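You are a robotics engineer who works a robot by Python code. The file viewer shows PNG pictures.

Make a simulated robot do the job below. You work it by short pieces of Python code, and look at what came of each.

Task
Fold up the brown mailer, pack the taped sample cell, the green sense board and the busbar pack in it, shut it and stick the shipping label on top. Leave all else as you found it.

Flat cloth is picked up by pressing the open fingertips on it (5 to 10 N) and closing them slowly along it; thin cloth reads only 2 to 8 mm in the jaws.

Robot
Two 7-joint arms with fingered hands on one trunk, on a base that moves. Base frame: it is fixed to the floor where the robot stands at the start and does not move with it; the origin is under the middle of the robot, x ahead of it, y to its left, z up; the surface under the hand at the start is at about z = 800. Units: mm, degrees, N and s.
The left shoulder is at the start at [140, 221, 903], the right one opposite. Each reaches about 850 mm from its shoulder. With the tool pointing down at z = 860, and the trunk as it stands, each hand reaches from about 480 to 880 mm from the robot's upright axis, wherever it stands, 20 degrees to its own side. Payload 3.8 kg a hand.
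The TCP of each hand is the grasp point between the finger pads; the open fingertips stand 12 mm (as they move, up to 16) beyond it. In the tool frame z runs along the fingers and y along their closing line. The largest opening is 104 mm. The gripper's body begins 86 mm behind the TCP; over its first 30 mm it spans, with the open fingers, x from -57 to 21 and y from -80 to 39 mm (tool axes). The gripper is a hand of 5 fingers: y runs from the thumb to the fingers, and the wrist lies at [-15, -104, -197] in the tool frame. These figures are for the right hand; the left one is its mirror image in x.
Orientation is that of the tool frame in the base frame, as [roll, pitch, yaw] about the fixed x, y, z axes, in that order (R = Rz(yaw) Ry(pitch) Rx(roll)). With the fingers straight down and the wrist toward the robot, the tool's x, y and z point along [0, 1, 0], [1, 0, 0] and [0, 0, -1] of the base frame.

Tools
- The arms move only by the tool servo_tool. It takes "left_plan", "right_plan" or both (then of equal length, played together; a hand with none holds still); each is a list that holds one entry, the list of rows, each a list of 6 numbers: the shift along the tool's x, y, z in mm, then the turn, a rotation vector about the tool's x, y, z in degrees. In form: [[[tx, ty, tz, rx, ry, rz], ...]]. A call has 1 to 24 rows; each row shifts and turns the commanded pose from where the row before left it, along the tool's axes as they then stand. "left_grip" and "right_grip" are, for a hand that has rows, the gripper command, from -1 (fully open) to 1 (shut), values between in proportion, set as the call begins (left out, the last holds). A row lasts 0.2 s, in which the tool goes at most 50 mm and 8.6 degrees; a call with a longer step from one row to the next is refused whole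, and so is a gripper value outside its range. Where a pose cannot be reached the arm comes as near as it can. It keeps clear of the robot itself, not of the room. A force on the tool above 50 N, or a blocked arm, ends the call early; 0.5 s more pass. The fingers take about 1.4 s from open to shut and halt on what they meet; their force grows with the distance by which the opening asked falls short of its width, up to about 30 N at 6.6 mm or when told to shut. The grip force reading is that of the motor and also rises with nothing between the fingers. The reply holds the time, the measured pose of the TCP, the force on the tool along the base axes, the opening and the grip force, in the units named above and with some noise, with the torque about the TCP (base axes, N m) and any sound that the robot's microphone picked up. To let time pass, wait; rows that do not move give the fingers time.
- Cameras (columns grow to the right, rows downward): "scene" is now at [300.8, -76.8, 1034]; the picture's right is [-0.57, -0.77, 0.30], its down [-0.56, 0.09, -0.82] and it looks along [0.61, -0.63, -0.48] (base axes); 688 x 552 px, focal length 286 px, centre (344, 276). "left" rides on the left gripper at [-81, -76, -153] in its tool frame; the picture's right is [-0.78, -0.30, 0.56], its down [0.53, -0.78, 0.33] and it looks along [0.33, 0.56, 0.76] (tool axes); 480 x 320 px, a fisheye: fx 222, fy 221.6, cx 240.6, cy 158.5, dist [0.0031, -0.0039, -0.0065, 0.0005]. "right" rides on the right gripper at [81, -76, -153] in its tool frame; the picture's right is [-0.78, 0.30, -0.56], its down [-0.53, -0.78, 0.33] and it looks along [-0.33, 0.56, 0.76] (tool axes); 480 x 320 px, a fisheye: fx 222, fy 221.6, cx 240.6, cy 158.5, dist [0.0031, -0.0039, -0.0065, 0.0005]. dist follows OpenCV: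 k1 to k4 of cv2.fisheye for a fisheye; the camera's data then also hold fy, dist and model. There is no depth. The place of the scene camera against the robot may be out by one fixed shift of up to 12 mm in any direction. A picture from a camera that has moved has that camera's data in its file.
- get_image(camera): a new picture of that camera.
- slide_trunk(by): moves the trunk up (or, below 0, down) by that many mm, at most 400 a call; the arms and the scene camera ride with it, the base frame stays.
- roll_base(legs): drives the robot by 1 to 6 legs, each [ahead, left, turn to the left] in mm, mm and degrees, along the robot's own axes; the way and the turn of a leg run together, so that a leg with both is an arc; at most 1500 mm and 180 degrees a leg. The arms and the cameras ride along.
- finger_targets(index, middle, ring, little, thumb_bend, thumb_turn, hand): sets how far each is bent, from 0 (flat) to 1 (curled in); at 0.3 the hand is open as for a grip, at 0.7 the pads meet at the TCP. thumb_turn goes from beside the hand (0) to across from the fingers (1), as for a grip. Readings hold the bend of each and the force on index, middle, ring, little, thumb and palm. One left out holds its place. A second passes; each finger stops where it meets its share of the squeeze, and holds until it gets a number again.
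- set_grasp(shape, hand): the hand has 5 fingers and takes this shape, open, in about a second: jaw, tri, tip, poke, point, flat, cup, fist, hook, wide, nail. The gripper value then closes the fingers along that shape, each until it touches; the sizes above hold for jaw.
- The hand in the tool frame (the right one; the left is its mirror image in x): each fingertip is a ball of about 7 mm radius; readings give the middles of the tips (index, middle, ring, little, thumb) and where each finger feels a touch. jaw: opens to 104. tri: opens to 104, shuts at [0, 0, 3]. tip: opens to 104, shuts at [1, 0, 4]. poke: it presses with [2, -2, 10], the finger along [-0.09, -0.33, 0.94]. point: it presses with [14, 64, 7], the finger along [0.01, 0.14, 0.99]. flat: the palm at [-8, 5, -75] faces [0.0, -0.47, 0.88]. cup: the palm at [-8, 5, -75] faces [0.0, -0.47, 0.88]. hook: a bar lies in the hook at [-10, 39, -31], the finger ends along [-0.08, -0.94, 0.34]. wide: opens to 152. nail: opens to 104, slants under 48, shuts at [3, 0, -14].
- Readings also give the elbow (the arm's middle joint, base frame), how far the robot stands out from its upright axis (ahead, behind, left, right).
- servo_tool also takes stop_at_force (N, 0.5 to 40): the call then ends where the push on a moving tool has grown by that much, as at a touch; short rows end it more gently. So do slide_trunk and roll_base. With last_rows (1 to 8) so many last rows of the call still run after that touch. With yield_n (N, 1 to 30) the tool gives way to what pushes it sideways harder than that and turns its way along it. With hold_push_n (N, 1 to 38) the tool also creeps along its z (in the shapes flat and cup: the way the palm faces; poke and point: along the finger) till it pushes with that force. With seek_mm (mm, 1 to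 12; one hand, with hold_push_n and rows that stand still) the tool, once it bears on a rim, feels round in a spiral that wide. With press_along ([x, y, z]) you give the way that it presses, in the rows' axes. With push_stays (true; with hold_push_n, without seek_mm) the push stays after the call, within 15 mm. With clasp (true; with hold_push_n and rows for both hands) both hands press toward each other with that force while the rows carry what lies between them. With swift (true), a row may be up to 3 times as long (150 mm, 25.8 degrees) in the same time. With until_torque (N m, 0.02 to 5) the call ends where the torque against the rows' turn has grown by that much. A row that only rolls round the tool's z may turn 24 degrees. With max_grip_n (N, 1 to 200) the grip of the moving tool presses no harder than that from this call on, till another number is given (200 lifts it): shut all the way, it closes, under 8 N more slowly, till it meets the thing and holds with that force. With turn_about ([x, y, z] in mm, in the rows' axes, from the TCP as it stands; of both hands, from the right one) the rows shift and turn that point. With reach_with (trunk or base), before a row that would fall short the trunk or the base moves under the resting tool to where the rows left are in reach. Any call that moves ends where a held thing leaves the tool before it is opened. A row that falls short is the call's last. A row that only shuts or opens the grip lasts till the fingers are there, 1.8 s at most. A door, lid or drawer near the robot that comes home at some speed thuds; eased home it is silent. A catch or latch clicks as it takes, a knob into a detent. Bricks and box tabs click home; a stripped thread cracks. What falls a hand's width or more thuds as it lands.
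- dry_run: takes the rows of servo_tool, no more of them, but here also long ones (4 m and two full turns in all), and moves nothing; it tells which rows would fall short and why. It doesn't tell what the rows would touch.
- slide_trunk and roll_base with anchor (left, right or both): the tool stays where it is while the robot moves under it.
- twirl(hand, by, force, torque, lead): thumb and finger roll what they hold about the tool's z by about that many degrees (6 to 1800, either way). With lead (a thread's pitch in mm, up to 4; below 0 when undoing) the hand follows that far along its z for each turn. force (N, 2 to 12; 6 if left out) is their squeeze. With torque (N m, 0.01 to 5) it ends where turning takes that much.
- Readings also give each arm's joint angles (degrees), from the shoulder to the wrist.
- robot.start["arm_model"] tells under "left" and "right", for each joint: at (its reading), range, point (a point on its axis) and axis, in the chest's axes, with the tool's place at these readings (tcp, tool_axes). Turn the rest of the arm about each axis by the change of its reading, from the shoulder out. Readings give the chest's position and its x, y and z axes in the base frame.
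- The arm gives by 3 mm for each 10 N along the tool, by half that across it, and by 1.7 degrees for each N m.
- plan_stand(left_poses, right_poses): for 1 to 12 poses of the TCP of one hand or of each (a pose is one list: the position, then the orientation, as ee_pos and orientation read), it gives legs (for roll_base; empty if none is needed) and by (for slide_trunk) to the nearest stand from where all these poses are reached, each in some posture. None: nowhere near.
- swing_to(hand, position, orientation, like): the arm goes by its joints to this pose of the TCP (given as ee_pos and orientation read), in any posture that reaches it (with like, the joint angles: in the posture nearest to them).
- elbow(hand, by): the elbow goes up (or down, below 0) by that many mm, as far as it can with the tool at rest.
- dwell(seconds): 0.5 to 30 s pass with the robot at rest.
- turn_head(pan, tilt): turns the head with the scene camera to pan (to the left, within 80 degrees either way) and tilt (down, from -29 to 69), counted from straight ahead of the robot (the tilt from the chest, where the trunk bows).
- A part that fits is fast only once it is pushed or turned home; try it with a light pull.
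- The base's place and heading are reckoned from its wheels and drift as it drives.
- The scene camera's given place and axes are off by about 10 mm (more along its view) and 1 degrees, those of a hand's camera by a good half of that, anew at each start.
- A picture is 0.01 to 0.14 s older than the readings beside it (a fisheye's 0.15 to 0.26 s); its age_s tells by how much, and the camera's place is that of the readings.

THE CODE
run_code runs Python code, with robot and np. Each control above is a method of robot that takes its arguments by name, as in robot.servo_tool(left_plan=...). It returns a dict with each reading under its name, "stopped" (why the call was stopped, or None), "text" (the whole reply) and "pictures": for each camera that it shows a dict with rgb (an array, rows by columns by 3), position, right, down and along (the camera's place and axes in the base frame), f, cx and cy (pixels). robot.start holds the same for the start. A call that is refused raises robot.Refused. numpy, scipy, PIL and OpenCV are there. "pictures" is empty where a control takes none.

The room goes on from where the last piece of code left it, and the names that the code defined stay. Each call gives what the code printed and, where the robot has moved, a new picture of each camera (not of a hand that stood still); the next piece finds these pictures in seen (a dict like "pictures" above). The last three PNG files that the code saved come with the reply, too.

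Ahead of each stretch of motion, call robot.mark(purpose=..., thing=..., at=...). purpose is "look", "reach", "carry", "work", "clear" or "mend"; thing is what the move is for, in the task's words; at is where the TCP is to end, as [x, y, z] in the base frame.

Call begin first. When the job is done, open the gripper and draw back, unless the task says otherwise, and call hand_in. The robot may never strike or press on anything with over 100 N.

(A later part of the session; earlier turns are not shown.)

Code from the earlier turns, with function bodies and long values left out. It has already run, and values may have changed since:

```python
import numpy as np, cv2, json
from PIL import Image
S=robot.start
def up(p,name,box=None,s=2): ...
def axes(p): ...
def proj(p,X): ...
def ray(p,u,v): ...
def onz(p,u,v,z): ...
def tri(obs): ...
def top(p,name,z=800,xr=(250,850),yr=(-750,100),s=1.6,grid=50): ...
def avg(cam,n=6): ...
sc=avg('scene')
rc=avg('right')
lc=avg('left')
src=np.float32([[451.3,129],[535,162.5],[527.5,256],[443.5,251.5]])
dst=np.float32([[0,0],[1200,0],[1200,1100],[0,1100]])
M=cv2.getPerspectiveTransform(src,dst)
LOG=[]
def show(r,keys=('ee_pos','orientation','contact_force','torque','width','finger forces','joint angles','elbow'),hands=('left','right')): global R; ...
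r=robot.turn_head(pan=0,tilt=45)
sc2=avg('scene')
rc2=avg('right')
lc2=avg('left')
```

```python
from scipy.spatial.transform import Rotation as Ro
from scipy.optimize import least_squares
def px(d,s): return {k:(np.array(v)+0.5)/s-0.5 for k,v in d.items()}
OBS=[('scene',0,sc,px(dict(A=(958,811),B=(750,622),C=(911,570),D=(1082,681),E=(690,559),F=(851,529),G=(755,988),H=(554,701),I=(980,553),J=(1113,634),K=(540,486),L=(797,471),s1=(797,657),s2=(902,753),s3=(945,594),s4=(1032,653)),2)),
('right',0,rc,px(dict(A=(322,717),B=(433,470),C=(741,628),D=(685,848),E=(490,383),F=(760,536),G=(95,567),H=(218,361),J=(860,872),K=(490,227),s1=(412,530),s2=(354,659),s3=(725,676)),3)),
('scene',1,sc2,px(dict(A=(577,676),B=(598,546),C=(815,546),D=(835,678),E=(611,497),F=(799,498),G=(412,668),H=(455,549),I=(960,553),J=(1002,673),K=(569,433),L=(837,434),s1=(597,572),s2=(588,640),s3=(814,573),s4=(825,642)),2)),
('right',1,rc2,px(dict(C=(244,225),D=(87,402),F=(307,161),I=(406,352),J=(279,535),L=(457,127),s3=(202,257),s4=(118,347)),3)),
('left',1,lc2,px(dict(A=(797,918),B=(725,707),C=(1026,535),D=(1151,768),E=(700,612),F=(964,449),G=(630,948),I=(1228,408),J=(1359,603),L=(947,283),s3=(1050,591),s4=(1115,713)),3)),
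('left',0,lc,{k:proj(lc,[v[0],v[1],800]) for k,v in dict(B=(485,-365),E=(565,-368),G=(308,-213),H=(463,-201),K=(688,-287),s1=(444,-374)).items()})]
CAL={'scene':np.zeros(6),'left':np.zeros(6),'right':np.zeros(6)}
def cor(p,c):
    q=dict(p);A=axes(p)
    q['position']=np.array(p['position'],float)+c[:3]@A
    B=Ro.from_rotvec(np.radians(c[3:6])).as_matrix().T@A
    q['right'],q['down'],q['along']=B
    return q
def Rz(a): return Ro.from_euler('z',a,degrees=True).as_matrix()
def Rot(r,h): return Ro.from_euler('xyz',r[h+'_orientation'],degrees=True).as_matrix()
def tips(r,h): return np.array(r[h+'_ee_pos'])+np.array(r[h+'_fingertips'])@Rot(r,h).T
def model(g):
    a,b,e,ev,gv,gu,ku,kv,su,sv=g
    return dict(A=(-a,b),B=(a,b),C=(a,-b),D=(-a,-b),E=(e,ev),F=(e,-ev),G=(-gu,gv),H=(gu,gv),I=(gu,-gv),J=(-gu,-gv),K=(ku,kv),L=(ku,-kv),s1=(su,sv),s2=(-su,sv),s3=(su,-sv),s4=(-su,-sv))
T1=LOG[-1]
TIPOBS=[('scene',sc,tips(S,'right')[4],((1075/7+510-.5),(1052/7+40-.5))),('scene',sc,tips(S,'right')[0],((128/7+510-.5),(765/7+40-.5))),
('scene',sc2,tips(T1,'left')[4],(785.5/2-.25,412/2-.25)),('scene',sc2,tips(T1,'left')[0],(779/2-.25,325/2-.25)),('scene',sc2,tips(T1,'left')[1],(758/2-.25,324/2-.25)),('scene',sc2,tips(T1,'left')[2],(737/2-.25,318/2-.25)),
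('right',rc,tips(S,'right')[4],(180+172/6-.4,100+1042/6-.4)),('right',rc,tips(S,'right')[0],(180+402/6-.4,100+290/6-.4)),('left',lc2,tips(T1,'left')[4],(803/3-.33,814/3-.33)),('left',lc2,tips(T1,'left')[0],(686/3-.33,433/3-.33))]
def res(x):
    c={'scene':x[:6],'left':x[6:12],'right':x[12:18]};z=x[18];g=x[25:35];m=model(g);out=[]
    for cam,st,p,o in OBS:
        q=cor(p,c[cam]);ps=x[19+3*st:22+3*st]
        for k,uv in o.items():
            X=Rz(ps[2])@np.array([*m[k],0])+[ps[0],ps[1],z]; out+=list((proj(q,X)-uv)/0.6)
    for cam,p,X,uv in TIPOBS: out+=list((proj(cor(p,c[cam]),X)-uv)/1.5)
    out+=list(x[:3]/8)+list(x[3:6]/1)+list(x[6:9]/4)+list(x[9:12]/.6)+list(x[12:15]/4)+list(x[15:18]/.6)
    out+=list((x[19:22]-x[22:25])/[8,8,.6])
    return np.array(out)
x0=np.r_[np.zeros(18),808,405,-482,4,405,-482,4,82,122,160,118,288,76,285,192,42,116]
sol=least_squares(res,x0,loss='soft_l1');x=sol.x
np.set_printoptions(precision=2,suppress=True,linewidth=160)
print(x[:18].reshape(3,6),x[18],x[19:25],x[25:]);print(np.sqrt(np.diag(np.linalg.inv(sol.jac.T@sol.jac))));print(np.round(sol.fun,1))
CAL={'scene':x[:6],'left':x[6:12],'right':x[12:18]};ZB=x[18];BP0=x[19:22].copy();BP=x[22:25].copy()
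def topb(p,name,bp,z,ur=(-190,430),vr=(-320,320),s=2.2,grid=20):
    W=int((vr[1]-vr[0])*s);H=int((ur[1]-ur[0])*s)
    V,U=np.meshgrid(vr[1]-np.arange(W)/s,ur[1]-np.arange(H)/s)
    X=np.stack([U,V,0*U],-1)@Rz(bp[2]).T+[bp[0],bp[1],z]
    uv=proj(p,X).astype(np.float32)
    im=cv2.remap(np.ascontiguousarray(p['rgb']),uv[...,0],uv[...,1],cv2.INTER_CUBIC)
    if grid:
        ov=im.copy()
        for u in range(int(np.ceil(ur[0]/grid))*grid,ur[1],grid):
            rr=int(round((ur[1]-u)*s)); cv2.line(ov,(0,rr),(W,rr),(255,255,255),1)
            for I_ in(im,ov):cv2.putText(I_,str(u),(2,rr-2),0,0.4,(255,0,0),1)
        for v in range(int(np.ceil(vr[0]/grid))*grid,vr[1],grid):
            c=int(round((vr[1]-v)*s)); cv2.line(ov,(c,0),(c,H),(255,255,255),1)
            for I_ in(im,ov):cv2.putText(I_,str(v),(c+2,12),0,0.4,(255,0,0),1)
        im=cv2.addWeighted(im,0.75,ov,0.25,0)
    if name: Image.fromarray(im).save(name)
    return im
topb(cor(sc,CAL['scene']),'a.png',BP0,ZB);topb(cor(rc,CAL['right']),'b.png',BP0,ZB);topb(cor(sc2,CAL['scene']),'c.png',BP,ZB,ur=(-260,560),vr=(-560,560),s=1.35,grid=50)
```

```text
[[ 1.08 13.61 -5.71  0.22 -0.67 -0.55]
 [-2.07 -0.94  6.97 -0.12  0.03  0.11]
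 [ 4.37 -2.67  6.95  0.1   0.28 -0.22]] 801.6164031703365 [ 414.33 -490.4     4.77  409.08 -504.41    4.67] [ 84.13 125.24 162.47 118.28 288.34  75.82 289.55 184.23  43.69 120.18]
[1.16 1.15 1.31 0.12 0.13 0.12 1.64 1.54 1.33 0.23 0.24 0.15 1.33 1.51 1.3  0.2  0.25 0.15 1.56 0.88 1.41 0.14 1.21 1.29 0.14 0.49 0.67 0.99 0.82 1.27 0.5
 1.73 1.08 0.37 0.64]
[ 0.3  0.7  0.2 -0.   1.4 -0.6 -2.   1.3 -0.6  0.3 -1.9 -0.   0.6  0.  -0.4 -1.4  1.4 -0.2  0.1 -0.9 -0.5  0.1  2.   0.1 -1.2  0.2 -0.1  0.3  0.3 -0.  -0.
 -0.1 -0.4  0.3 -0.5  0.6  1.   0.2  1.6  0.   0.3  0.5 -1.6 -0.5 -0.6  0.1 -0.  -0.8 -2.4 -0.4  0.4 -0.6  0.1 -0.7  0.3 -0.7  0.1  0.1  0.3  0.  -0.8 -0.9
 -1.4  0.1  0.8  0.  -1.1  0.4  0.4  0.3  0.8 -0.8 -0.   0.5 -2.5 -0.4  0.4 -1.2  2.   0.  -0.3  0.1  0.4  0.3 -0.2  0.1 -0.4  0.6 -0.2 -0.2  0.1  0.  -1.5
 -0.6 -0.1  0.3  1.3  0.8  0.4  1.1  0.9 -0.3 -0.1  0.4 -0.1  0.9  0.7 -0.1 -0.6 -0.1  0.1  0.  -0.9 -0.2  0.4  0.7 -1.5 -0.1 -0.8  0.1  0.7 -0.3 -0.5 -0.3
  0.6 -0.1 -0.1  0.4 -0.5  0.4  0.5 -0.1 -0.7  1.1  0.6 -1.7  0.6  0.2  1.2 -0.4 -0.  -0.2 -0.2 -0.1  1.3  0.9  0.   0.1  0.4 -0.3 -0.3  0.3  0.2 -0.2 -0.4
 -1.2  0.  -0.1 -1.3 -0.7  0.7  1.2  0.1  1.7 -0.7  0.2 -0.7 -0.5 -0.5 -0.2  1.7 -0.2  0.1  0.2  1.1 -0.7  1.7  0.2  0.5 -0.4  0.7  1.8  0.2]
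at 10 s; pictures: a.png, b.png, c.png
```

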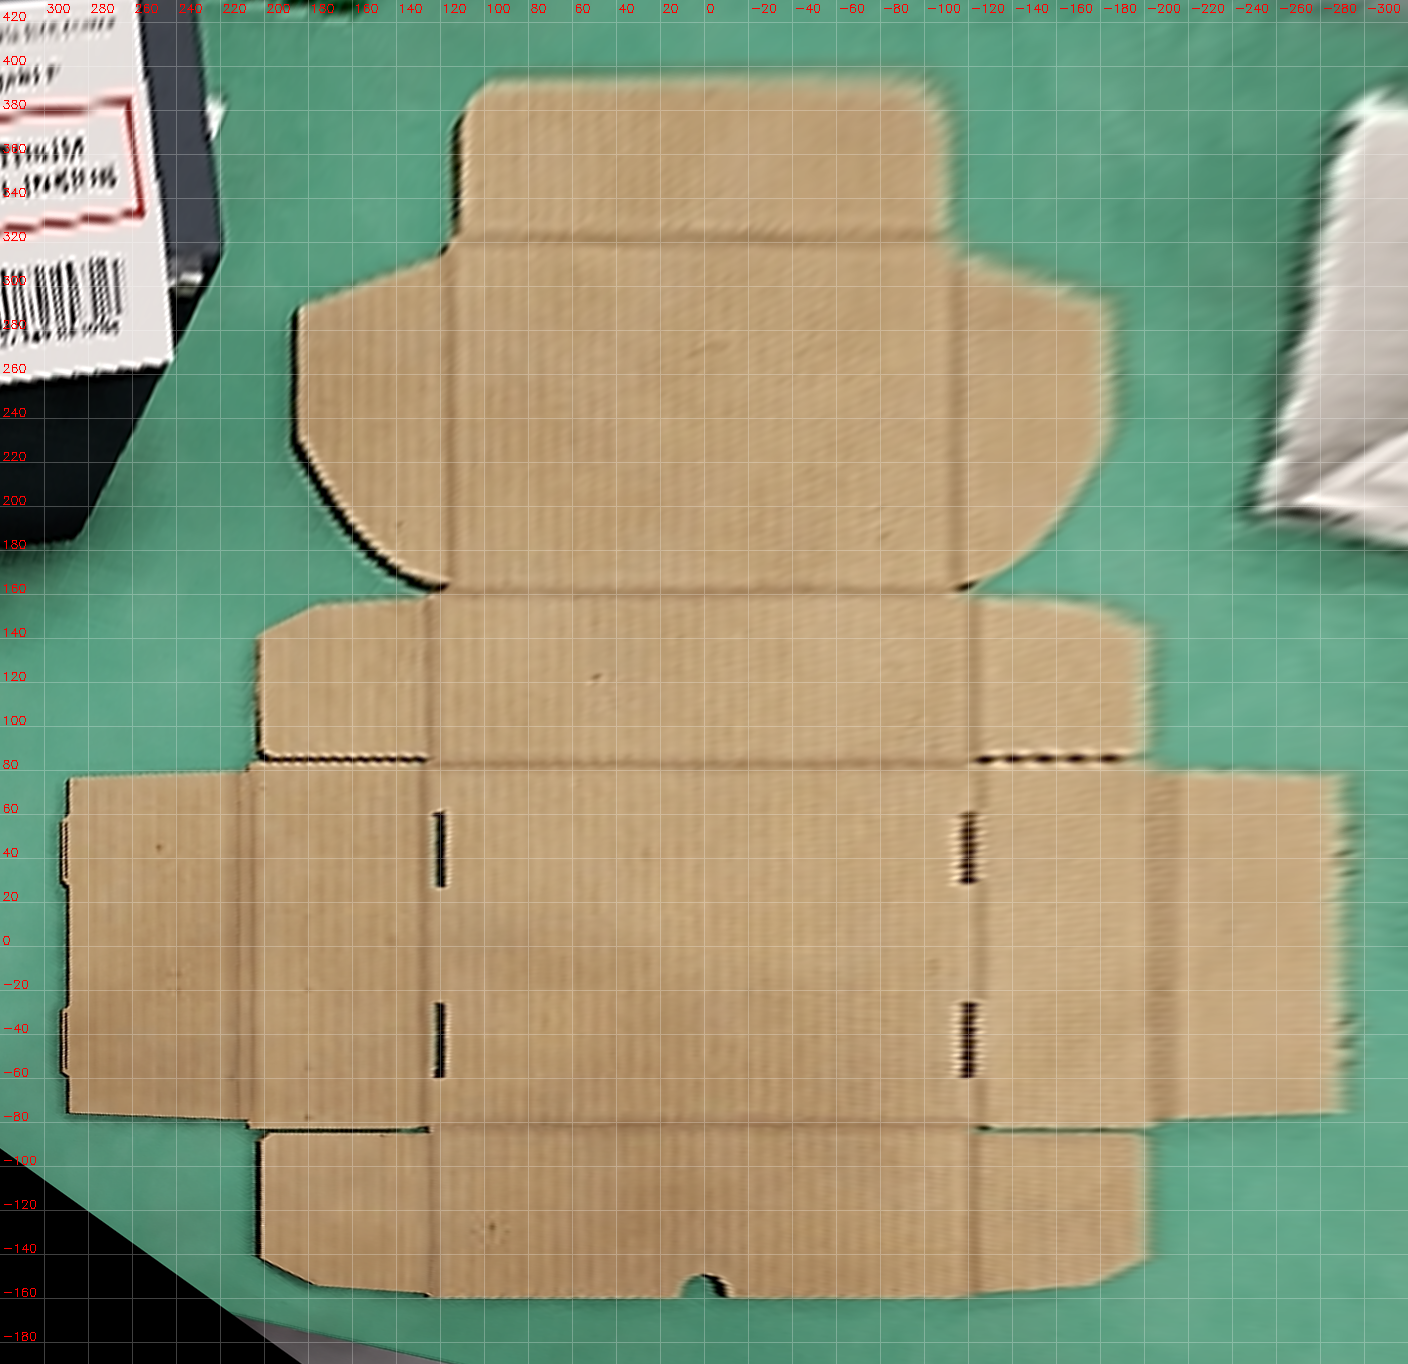

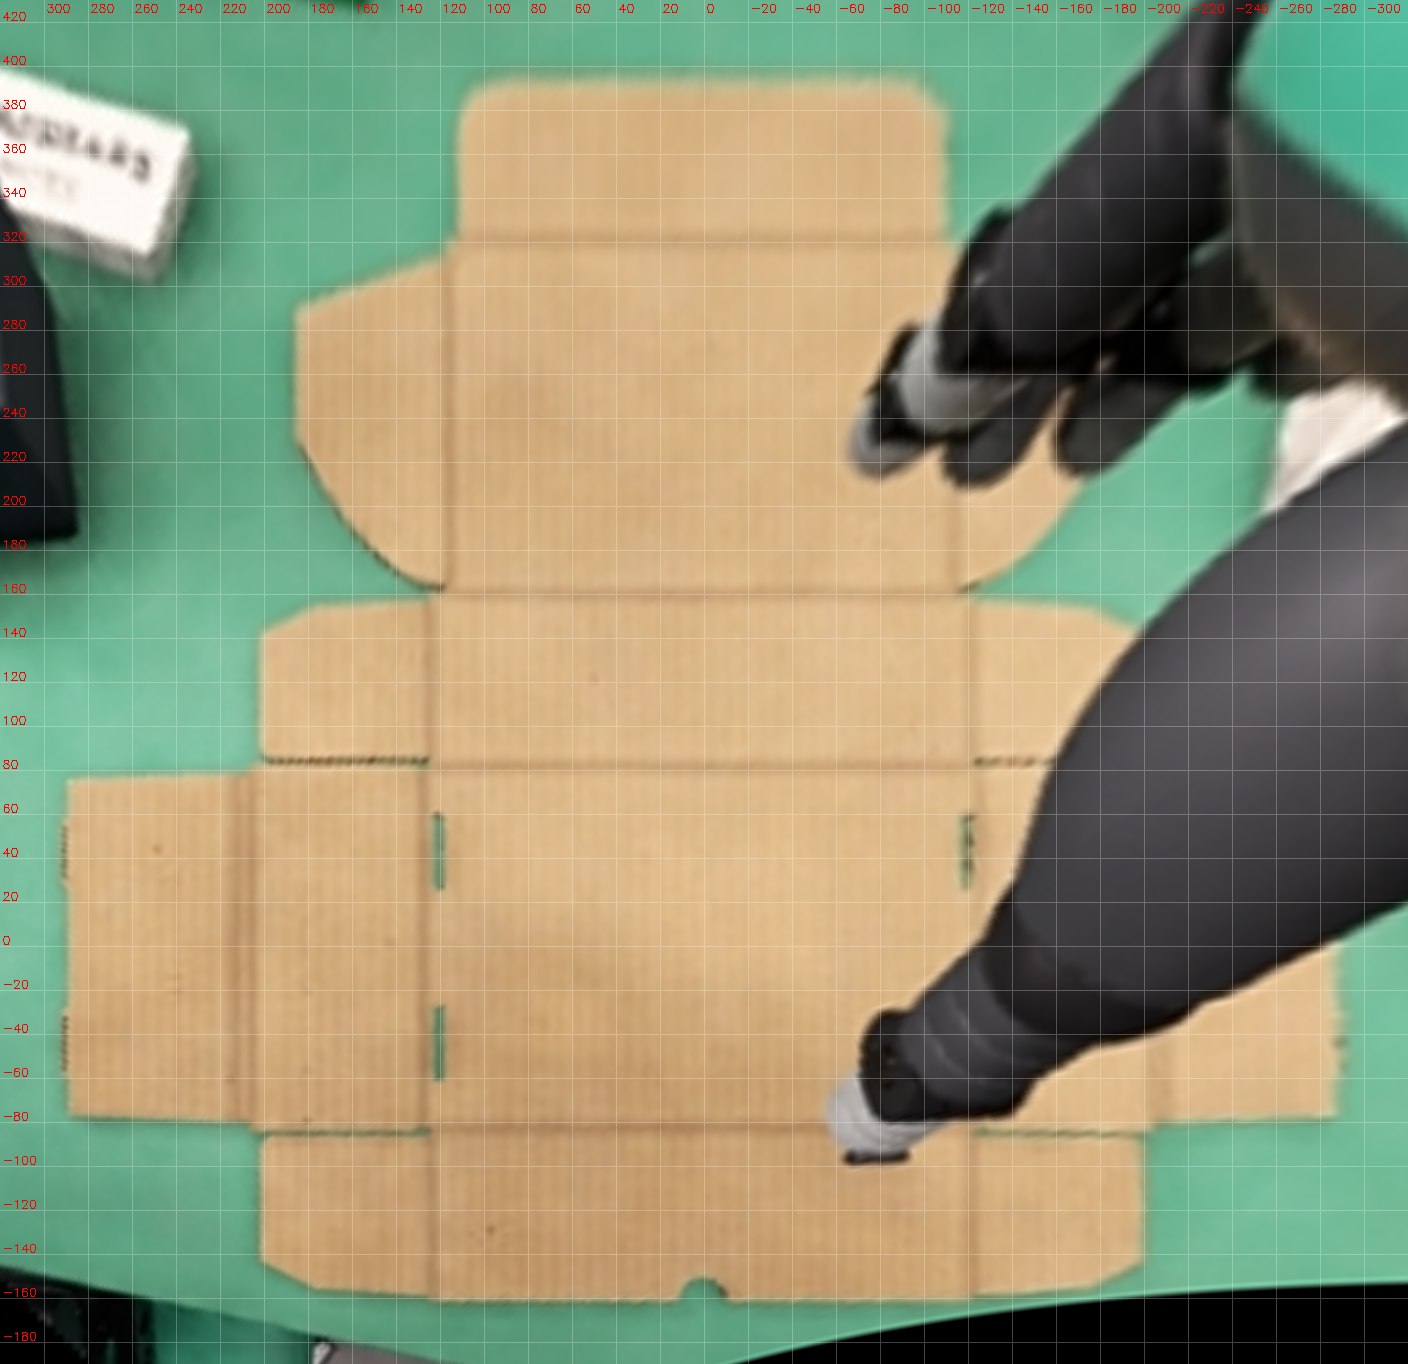

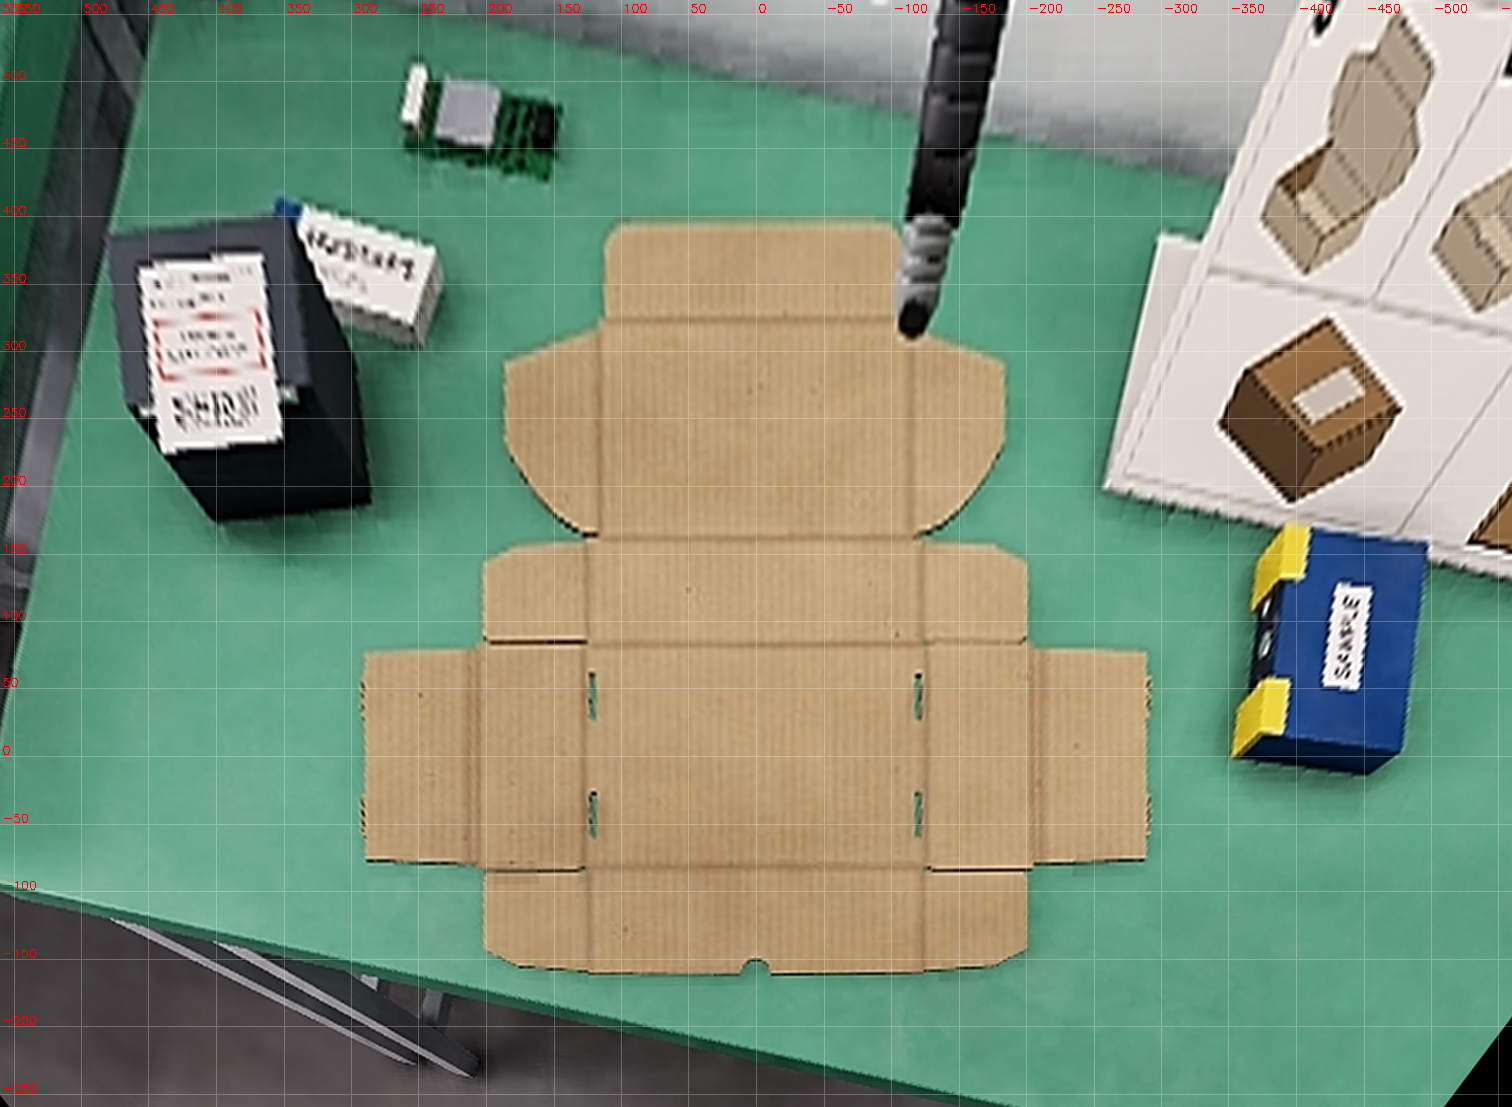

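```python
AM=S['arm_model']
def fk(h,q,full=False):
    m=AM[h];Rm=np.eye(3);t=np.zeros(3);pts=[]
    for i in range(7):
        a=np.array(m['axis'][i]);p=np.array(m['point'][i]);pts.append(Rm@p+t)
        Ri=Ro.from_rotvec(a/np.linalg.norm(a)*np.radians(q[i]-m['at'][i])).as_matrix()
        t=t+Rm@(p-Ri@p);Rm=Rm@Ri
    P=Rm@np.array(m['tcp'])+t;T=Rm@np.array(m['tool_axes']).T
    return (P,T,pts) if full else (P,T)
def chest(r): return np.array(r['chest position']),np.array(r['chest axes']).T
for h in('left','right'):
    c,C=chest(R);P,T,pts=fk(h,R[h+'_joint angles'],True);print(c+C@P,R[h+'_ee_pos'],Ro.from_matrix(C@T).as_euler('xyz',degrees=True),c+C@pts[3],R[h+'_elbow'])
def chest_at(hh,base=None):
    b=R['robot x, y, heading'] if base is None else base
    pit=max(0,30-0.0907*(hh+25)); p=np.array([-31+292*np.sin(np.radians(pit)),0,661+hh+292*np.cos(np.radians(pit))])
    return Rz(b[2])@p+[b[0],b[1],0],Rz(b[2])@Ro.from_euler('y',pit,degrees=True).as_matrix()
def ik(h,pose,q0=None,ch=None,w=0.02):
    c,C=ch or chest(R); q0=np.array(R[h+'_joint angles'] if q0 is None else q0,float)
    lo,hi=np.array(AM[h]['range']).T; Pd=C.T@(pose[0]-c);Td=C.T@pose[1]
    def f(q):
        P,T=fk(h,q);return np.r_[P-Pd,np.degrees(Ro.from_matrix(T@Td.T).as_rotvec())*3,w*(q-q0)]
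    s=least_squares(f,np.clip(q0,lo+2.1,hi-2.1),bounds=(lo+2,hi-2),max_nfev=60)
    pts=fk(h,s.x,True)[2]
    return s.x,np.linalg.norm(s.fun[:6]),c+C@pts[3],c+C@pts[5]
ZT=800.0
def W(u,v,z): return Rz(BP[2])@np.array([u,v,0.])+[BP[0],BP[1],ZT+z]
def Bx(p): return Rz(BP[2]).T@(np.array(p,float)-[BP[0],BP[1],ZT])
R0=np.array([[0,1,0],[1,0,0],[0,0,-1.]])
def ori(yaw=0,pitch=0,roll=0):
    # yaw: left; pitch: fingers swing forward (thumb lower); roll: fingers swing to the left
    return Rz(BP[2]+yaw)@Ro.from_euler('x',roll,degrees=True).as_matrix()@Ro.from_euler('y',-pitch,degrees=True).as_matrix()@R0
def pose(uvz,O,pt=(0,0,0)): return (W(*uvz)-O@np.array(pt,float),O)
CMD={}
def cur(h): return (np.array(R[h+'_ee_pos'],float),Rot(R,h))
def dist(a,b): return np.linalg.norm(a[0]-b[0]),np.degrees(Ro.from_matrix(a[1].T@b[1]).magnitude())
def lerp(a,b,t): return (a[0]+(b[0]-a[0])*t,a[1]@Ro.from_rotvec(Ro.from_matrix(a[1].T@b[1]).as_rotvec()*t).as_matrix())
def rows_of(start,ps):
    out=[];a=start
    for b in ps:
        out.append([float(v) for v in np.r_[a[1].T@(b[0]-a[0]),Ro.from_matrix(a[1].T@b[1]).as_rotvec(degrees=True)]]);a=b
    return out
def dense(start,wps,rnd=0.0):
    pts=[start]+list(wps);out=[start]
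    for i in range(1,len(pts)):
        a,b=pts[i-1],pts[i]
        for t in np.linspace(0,1,21)[1:]: out.append(lerp(a,b,t))
    if rnd and len(pts)>2:
        k=int(rnd*20)
        for i in range(1,len(pts)-1):
            A_,B_,C_=out[20*i-k],pts[i],out[20*i+k]
            for j in range(1,2*k):
                t=j/(2*k);out[20*i-k+j]=lerp(lerp(A_,B_,t),lerp(B_,C_,t),t)
    return out
def cost(d,mm,dg): return np.r_[0,np.cumsum([max(dist(a,b)[0]/mm,dist(a,b)[1]/dg,1e-6) for a,b in zip(d[:-1],d[1:])])]
def sample(d,c,n,ease):
    t=np.linspace(0,1,n+1)[1:]
    if ease: t=t-0.3*np.sin(2*np.pi*t)/(2*np.pi)*1.0
    out=[]
    for s_ in t*c[-1]:
        i=min(np.searchsorted(c,s_),len(c)-1);i=max(i,1);out.append(lerp(d[i-1],d[i],min(1,(s_-c[i-1])/(c[i]-c[i-1]))))
    return out
def start_of(h):
    return CMD[h] if h in CMD else cur(h)
def plan(left=None,right=None,mm=36,dg=6.4,rnd=0.35,n=None,ease=True):
    D={h:dense(start_of(h),w,rnd) for h,w in(('left',left),('right',right)) if w}
    Cs={h:cost(d,mm,dg) for h,d in D.items()}
    n=n or max(1,int(np.ceil(max(c[-1] for c in Cs.values()))))
    return {h:sample(D[h],Cs[h],n,ease) for h in D}
def play(PL,lg=None,rg=None,still=0,quiet=False,**kw):
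    global R
    PL={h:list(p)+[p[-1]]*still for h,p in PL.items()};n=len(next(iter(PL.values())))
    k=int(np.ceil(n/24));step=int(np.ceil(n/k))
    for i in range(0,n,step):
        a=dict(kw)
        for h in PL: a[h+'_plan']=[rows_of(start_of(h),PL[h][i:i+step])]
        if lg is not None:a['left_grip']=lg
        if rg is not None:a['right_grip']=rg
        r=robot.servo_tool(**a);R=r;LOG.append(r)
        for h in PL:
            tgt=PL[h][i:i+step][-1];e=dist(tgt,cur(h))
            if r['stopped'] or 'hold_push_n' in kw or 'yield_n' in kw or e[0]>6 or e[1]>3: CMD.pop(h,None)
            else: CMD[h]=tgt
            if not quiet: print(h,'err',np.round(e,1),end='; ')
        if r['stopped']: break
    if not quiet: rep(r,PL.keys())
    return r
def rep(r,hands=('left','right')):
    print('\nt',r['clock'],'stopped:',r['stopped'])
    for h in hands:
        print(h,'uvz',Bx(r[h+'_ee_pos']).round(1),'F',(Rz(BP[2]).T@np.array(r[h+'_contact_force'])).round(1),'T',r[h+'_torque'],'w',r[h+'_width'],'ff',r[h+'_finger forces'],'q',np.round(r[h+'_joint angles']).astype(int).tolist(),'elb',Bx(r[h+'_elbow']).round())
        tp=tips(r,h);print('   index',Bx(tp[0]).round(1),'mid',Bx(tp[1]).round(1),'thumb',Bx(tp[4]).round(1))
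    for k in r:
        if k not in S: print('  *',k,r[k])
def dry(left=None,right=None):
    a={h+'_plan':[rows_of(start_of(h),w)] for h,w in(('left',left),('right',right)) if w}
    print(robot.dry_run(**a)['text'])
def chk(h,ps,ch=None,q=None):
    for p in ps:
        q,e,el,wr=ik(h,p,q,ch);print(h,'err %.1f'%e,q.round(),'elb',Bx(el).round(),'wr',Bx(wr).round())
    return q
def mark(purpose,thing,p): robot.mark(purpose=purpose,thing=thing,at=[float(round(v,1)) for v in (p[0] if isinstance(p,tuple) else p)])
th=(0,-25,-5)
for yaw in(0,15,30):
    ps=[pose((-175,-85,60),ori(yaw,25),th),pose((-170,-85,8),ori(yaw,25),th),pose((-45,-85,60),ori(yaw,25),th)]
    chk('right',ps);dry(right=ps)
ps=[pose((10,45,15),ori(-70))];chk('left',ps);dry(left=ps)
```

```text
[ 437.23 -549.82 1076.12] [437.2, -550.3, 1076.7] [179.95  -0.06  94.38] [ 232.69 -229.23 1262.33] [231.6, -228.3, 1262.7]
[ 358.21 -944.23 1052.51] [358.7, -942.8, 1053.3] [-179.98    0.03   94.26] [  -68.52 -1026.79  1258.47] [-66.5, -1025.8, 1259.2]
right err 8.4 [ 34.  52. -91. 142. -35. -91.  91.] elb [-341. -420.  222.] wr [-328.  -93.  192.]
right err 0.0 [ 33.  53. -93. 135. -37. -85.  96.] elb [-347. -421.  220.] wr [-323. -100.  149.]
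right err 0.0 [ 46.  50. -81. 128. -14. -76.  87.] elb [-296. -412.  244.] wr [-198. -100.  201.]
right hand would fall short: row 1, 2, 3 (row 1: joint 4 at its end (1 is at the shoulder); short by 288.0 mm and 18.0 degrees; another posture of the arm reaches the last pose; with reach_with the robot looks for a place from which the rows are in reach)
right fingertips at the last pose, as now bent (base frame): [[449.0, -581.0, 888.0], [452.0, -598.0, 888.0], [451.0, -615.0, 891.0], [443.0, -631.0, 907.0], [343.0, -596.0, 839.0]]
right err 17.8 [ 35.  62. -91. 142. -38. -69.  90.] elb [-359. -451.  258.] wr [-319. -134.  179.]
right err 0.0 [ 34.  61. -92. 136. -38. -65.  93.] elb [-360. -448.  252.] wr [-314. -139.  149.]
right err 0.0 [ 50.  58. -83. 128. -11. -57.  83.] elb [-308. -438.  273.] wr [-189. -139.  201.]
right hand would fall short: row 1, 2, 3 (row 1: joint 4 at its end (1 is at the shoulder); short by 281.0 mm and 20.0 degrees; another posture of the arm reaches the last pose; with reach_with the robot looks for a place from which the rows are in reach)
right fingertips at the last pose, as now bent (base frame): [[443.0, -562.0, 888.0], [450.0, -577.0, 887.0], [454.0, -594.0, 891.0], [450.0, -611.0, 907.0], [345.0, -603.0, 839.0]]
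right err 14.9 [ 29.  72. -80. 142. -34. -42.  86.] elb [-388. -476.  295.] wr [-294. -181.  183.]
right err 0.0 [ 26.  68. -81. 136. -37. -43.  86.] elb [-385. -466.  273.] wr [-295. -175.  149.]
right err 0.0 [ 49.  63. -80. 126.  -5. -37.  72.] elb [-324. -453.  287.] wr [-170. -175.  201.]
right hand would fall short: row 1, 2, 3 (row 1: joint 4 at its end (1 is at the shoulder); short by 269.0 mm and 26.0 degrees; another posture of the arm reaches the last pose; with reach_with the robot looks for a place from which the rows are in reach)
right fingertips at the last pose, as now bent (base frame): [[432.0, -544.0, 888.0], [443.0, -557.0, 887.0], [451.0, -572.0, 891.0], [452.0, -590.0, 907.0], [348.0, -609.0, 839.0]]
left err 0.0 [ 73.  39. -93.  93.  84. -39. -20.] elb [-207.  396.  307.] wr [-12. 148. 212.]
every row is in reach
left fingertips at the last pose, as now bent (base frame): [[434.0, -514.0, 812.0], [450.0, -508.0, 811.0], [466.0, -501.0, 815.0], [478.0, -492.0, 834.0], [391.0, -405.0, 813.0]]
at 10 s; pictures: scene
```

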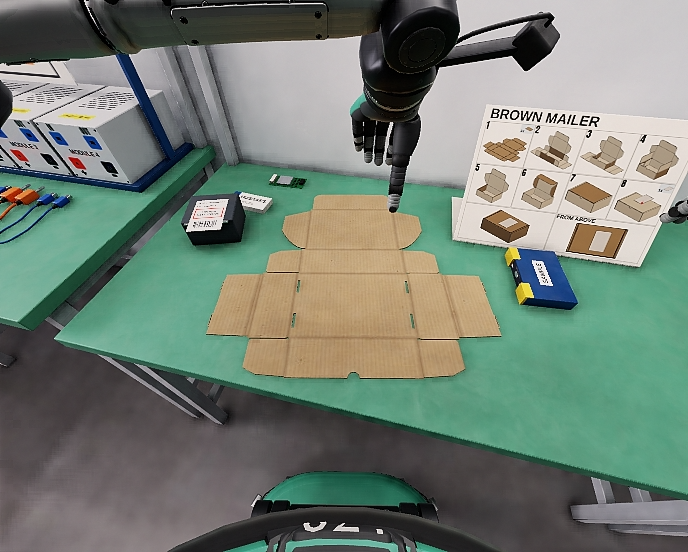

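```python
def g_of(w): return float(1-2*w/104)
pl=[pose((10,45,45),ori(-70))]
pr=[pose((-110,-370,70),ori(15,15),th),pose((-150,-190,40),ori(15,25),th)]
PL=plan(pl,pr)
q=None
for p in PL['right']:
    q,e,el,wr=ik('right',p,q);print(round(e,1),q.round(),Bx(el).round())
a={h+'_plan':[rows_of(start_of(h),PL[h])] for h in PL};t=robot.dry_run(**a)['text'];print(t)
if 'fall short' not in t:
    mark('reach','brown mailer',pr[-1])
    r=robot.set_grasp(shape='nail',hand='right');R=r;print(r['right_fingertips'],r['right_bend'])
    r=play(PL,lg=g_of(80),rg=g_of(40))
    print(r['right_fingertips'],r['right_bend'],r['left_fingertips'])
    up(avg('right'),'a.png',box=(140,100,380,320),s=5);up(avg('scene'),'b.png',box=(300,250,560,450),s=5)
```

```text
0.0 [ 66. 115. -64. 125.  91. -45.  14.] [-521. -481.  459.]
0.0 [ 65. 116. -68. 127.  88. -38.  14.] [-523. -480.  459.]
0.0 [ 64. 115. -74. 128.  82. -30.  15.] [-520. -482.  458.]
0.0 [ 63. 113. -81. 129.  73. -21.  19.] [-512. -485.  450.]
0.0 [ 70. 110. -94. 128.  55. -15.  29.] [-506. -490.  428.]
0.0 [  90.  109. -119.  130.   31.  -14.   43.] [-511. -490.  391.]
0.0 [ 108.  112. -140.  134.   14.  -18.   52.] [-522. -484.  356.]
0.0 [ 107.  107. -145.  137.  -13.  -23.   78.] [-502. -490.  361.]
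0.0 [ 101.   99. -145.  139.  -30.  -32.   96.] [-464. -497.  372.]
0.0 [  96.   91. -145.  141.  -36.  -41.  105.] [-426. -498.  375.]
0.0 [  92.   83. -145.  141.  -39.  -50.  109.] [-389. -494.  372.]
every row is in reach
left fingertips at the last pose, as now bent (base frame): [[434.0, -514.0, 842.0], [450.0, -508.0, 841.0], [466.0, -501.0, 845.0], [478.0, -492.0, 864.0], [391.0, -405.0, 843.0]]
right fingertips at the last pose, as now bent (base frame): [[347.0, -675.0, 868.0], [354.0, -690.0, 867.0], [358.0, -707.0, 871.0], [354.0, -724.0, 887.0], [249.0, -716.0, 819.0]]
[[0.5, 58.2, 3.2], [-9.0, -3.1, -43.5], [-23.9, -6.5, -49.9], [-37.2, -9.3, -56.1], [0.6, -59.5, 2.1]] [0.31, 0.9, 0.92, 0.92, 0.3, 0.97]
left err [1.6 0.3]; right err [1.2 0.3]; 
t 13.6 stopped: None
left uvz [ 8.8 44.6 44. ] F [ 0.6 -1.5  0.4] T [-0.01, -0.01, 0.0] w 78.3 ff [0.0, 0.0, 0.0, 0.1, 0.0, 0.1] q [85, 40, -103, 96, 91, -36, -18] elb [-196.  399.  348.]
   index [19.2 -1.1 40. ] mid [35.   4.2 39.5] thumb [-7.8 90.  41.2]
right uvz [-125.2 -183.5   45.2] F [-0.6  0.5 -0.3] T [-0.01, 0.01, 0.01] w 40.2 ff [0.0, 0.0, 0.0, 0.0, 0.0, 0.0] q [94, 83, -147, 141, -40, -51, 110] elb [-387. -494.  371.]
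   index [-107.9 -176.6   70.1] mid [-145.2 -198.    86.3] thumb [-155.7 -190.7   46.7]
  * left joints allow a turn about the tool's z of [150.0, -180.0]
  * right joints allow a turn about the tool's z of [100.0, -40.0]
[[2.3, 27.4, -14.6], [-8.8, -3.3, -47.0], [-24.3, -7.5, -55.2], [-37.1, -8.1, -61.9], [0.9, -27.7, -14.7]] [0.65, 0.93, 0.95, 0.96, 0.43, 1.0] [[-5.6, 46.6, 3.9], [11.0, 46.9, 4.4], [26.6, 48.1, -1.1], [42.9, 47.9, -14.5], [-0.3, -48.3, 2.9]]
at 14 s; pictures: scene, right, left, a.png, b.png
```

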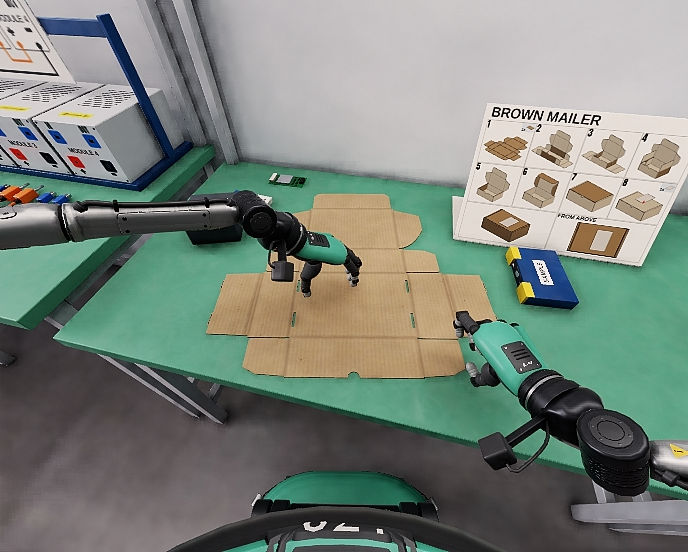

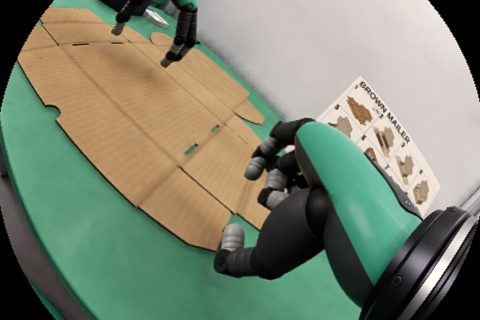

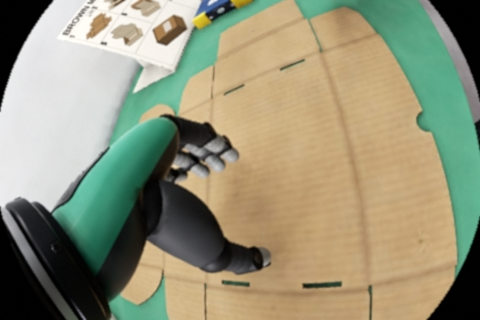

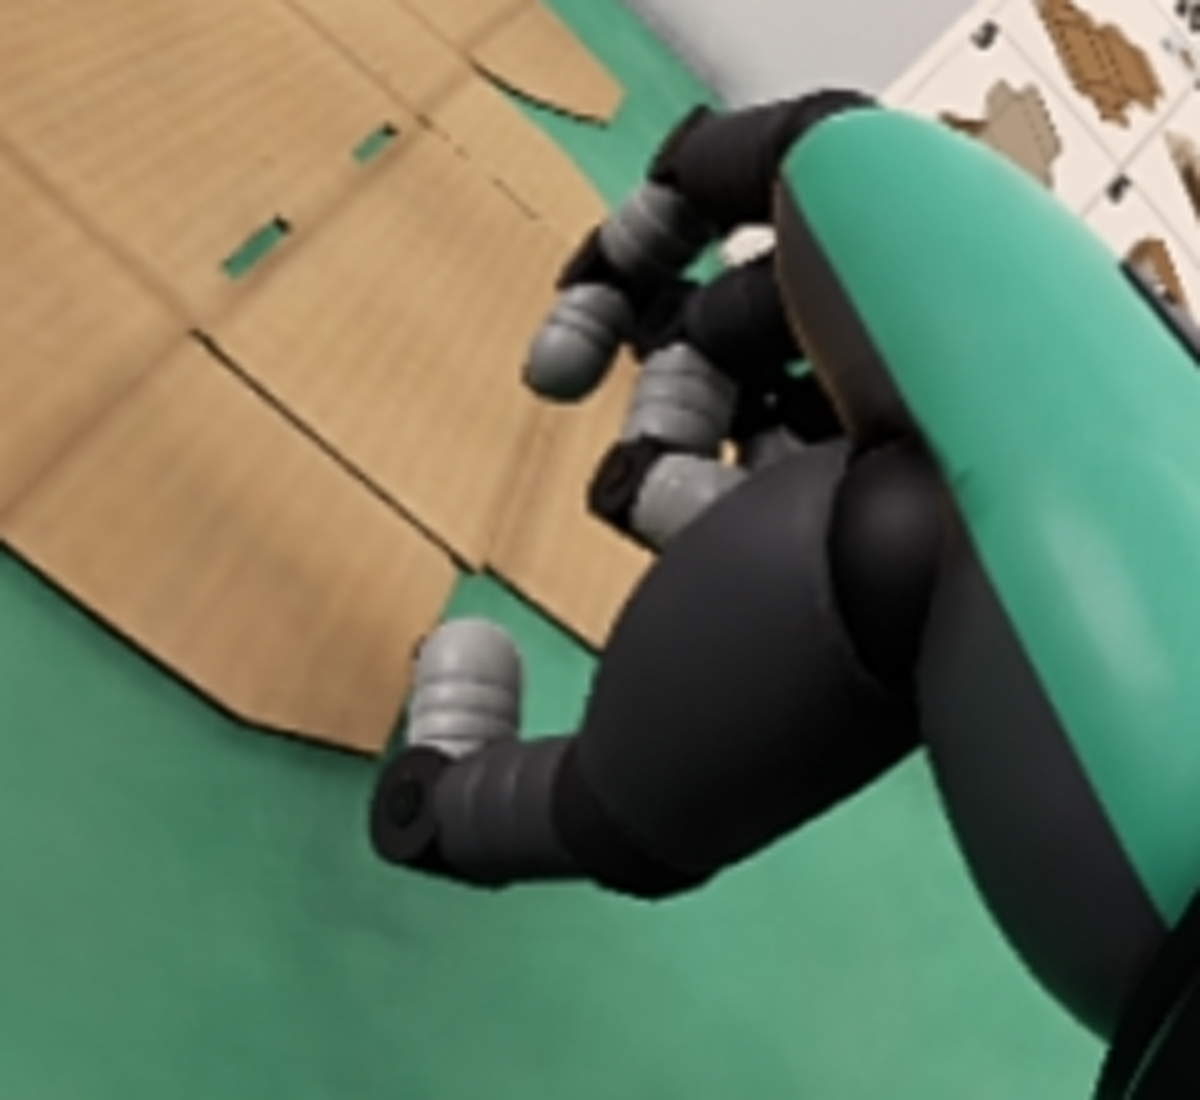

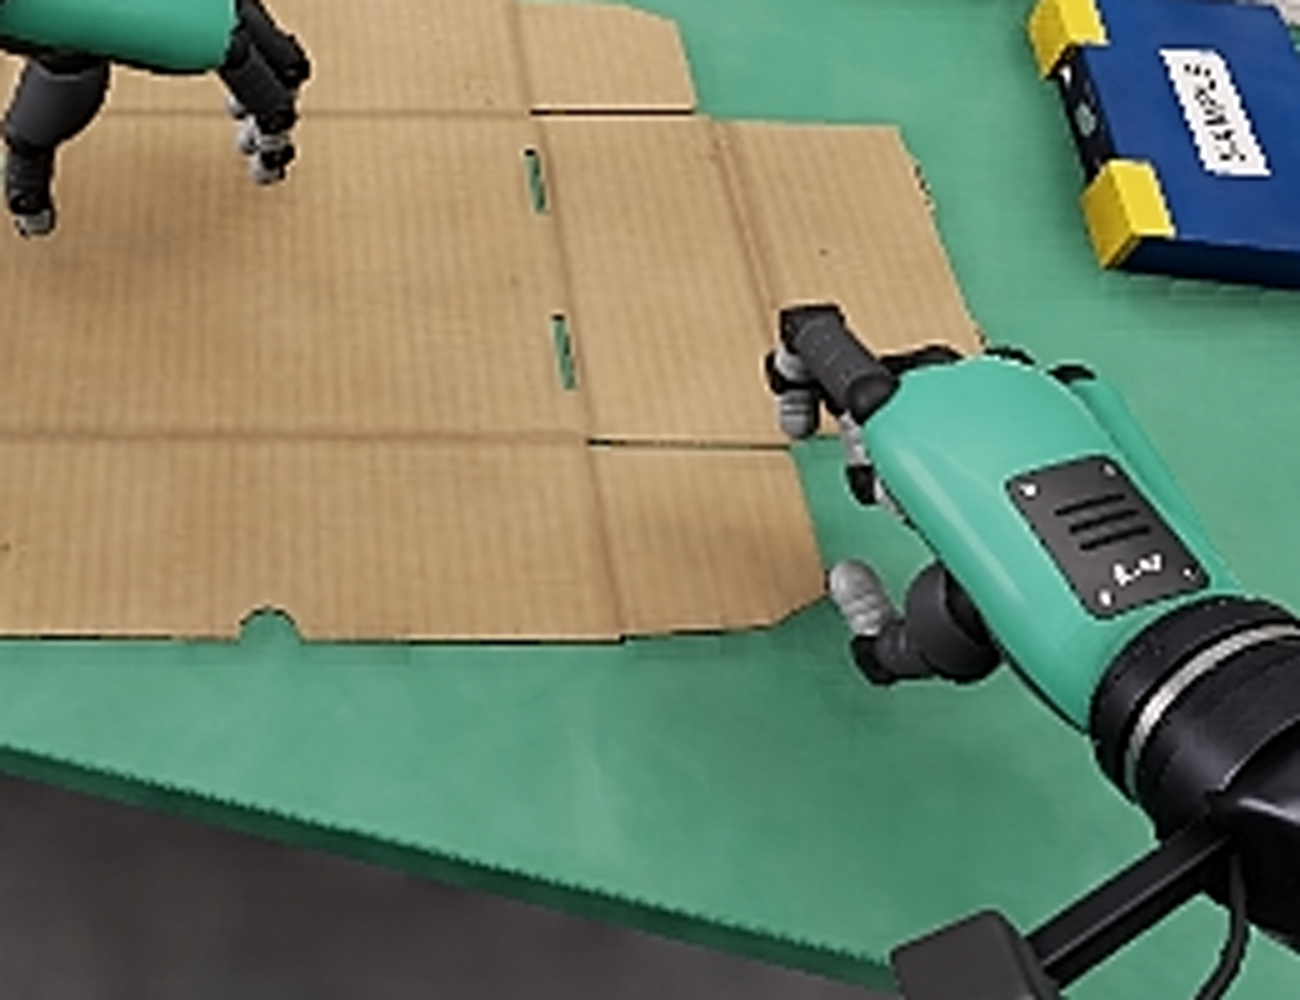

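```python
def pic(cam,n=4): return cor(avg(cam,n),CAL[cam])
def to_tool_plane(p,h,u,v,x,r=None):
    r=r or R;O=Rot(r,h);o=O.T@(p['position']-np.array(r[h+'_ee_pos']));d=O.T@ray(p,u,v);return o+d*(x-o[0])/d[0]
rn=pic('right');sn=pic('scene');ln=pic('left');RN=R
for nm,uv,x in[('thumb ball',(467,668),0.9),('IP disc',(403,797),9.5),('nail corner',(418,650),5),('index ball',(566,362),2.3),('DIP',(585,265),9),('PIP',(680,150),10)]:
    print(nm,to_tool_plane(rn,'right',140+(uv[0]+.5)/5-.5,100+(uv[1]+.5)/5-.5,x))
def side(p,h,x,name,r=None,yr=(-90,80),zr=(-130,30),s=7):
    r=r or R;O=Rot(r,h)
    Y,Z=np.meshgrid(yr[0]+np.arange((yr[1]-yr[0])*s)/s,zr[0]+np.arange((zr[1]-zr[0])*s)/s)
    X=np.stack([0*Y+x,Y,Z],-1)@O.T+np.array(r[h+'_ee_pos']);uv=proj(p,X).astype(np.float32)
    im=cv2.remap(np.ascontiguousarray(p['rgb']),uv[...,0],uv[...,1],cv2.INTER_CUBIC)
    for y in range(yr[0],yr[1],10): cv2.line(im,((y-yr[0])*s,0),((y-yr[0])*s,8),(255,0,0),1);cv2.putText(im,str(y),((y-yr[0])*s,20),0,.4,(255,0,0))
    for z in range(zr[0],zr[1],10): cv2.line(im,(0,(z-zr[0])*s),(8,(z-zr[0])*s),(255,0,0),1);cv2.putText(im,str(z),(10,(z-zr[0])*s),0,.4,(255,0,0))
    Image.fromarray(im).save(name)
side(rn,'right',1,'a.png')
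# overlay of blank model
def half(): return [(-160,10),(-160,124),(-158,124),(-155,177),(-142,201),(-85,201),(-85,125),(-82,126.5),(-82,206),(-79,206),(-76,288.5),(76,288.5),(79,206),(82,206),(82,126.5),(85,125),(85,201),(142,201),(155,177),(158,124),(162,115),(166,132),(175,146),(190,160),(230,185),(290,185),(313,118),(322,111),(380,111),(394,100),(394,0)]
OUT=half()+[(u,-v) for u,v in half()[::-1]]
def draw(p,lines,name,s=3,box=None,col=(255,0,0)):
    im=p['rgb'];b=box or (0,0,im.shape[1],im.shape[0]);im=cv2.resize(np.ascontiguousarray(im[b[1]:b[3],b[0]:b[2]]),None,fx=s,fy=s,interpolation=cv2.INTER_CUBIC)
    for L in lines:
        L=np.array(L,float);D=np.concatenate([np.linspace(a,c,8) for a,c in zip(L[:-1],L[1:])])
        uv=(proj(p,D)-b[:2]+.5)*s-.5
        cv2.polylines(im,[np.round(np.clip(uv,-5000,5000)*8).astype(np.int32)],False,col,1,cv2.LINE_AA,3)
    if name:Image.fromarray(im).save(name)
    return im
ol=[[W(u,v,2) for u,v in OUT]]
draw(rn,ol,'b.png');draw(ln,ol,'c.png')
```

```text
thumb ball [  0.9  -27.52 -17.94]
IP disc [  9.5  -50.06 -28.79]
nail corner [  5.   -25.91  -9.63]
index ball [  2.3   25.11 -19.14]
DIP [  9.    37.2  -27.18]
PIP [ 10.    51.05 -46.73]
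at 14 s; pictures: a.png, b.png, c.png
```

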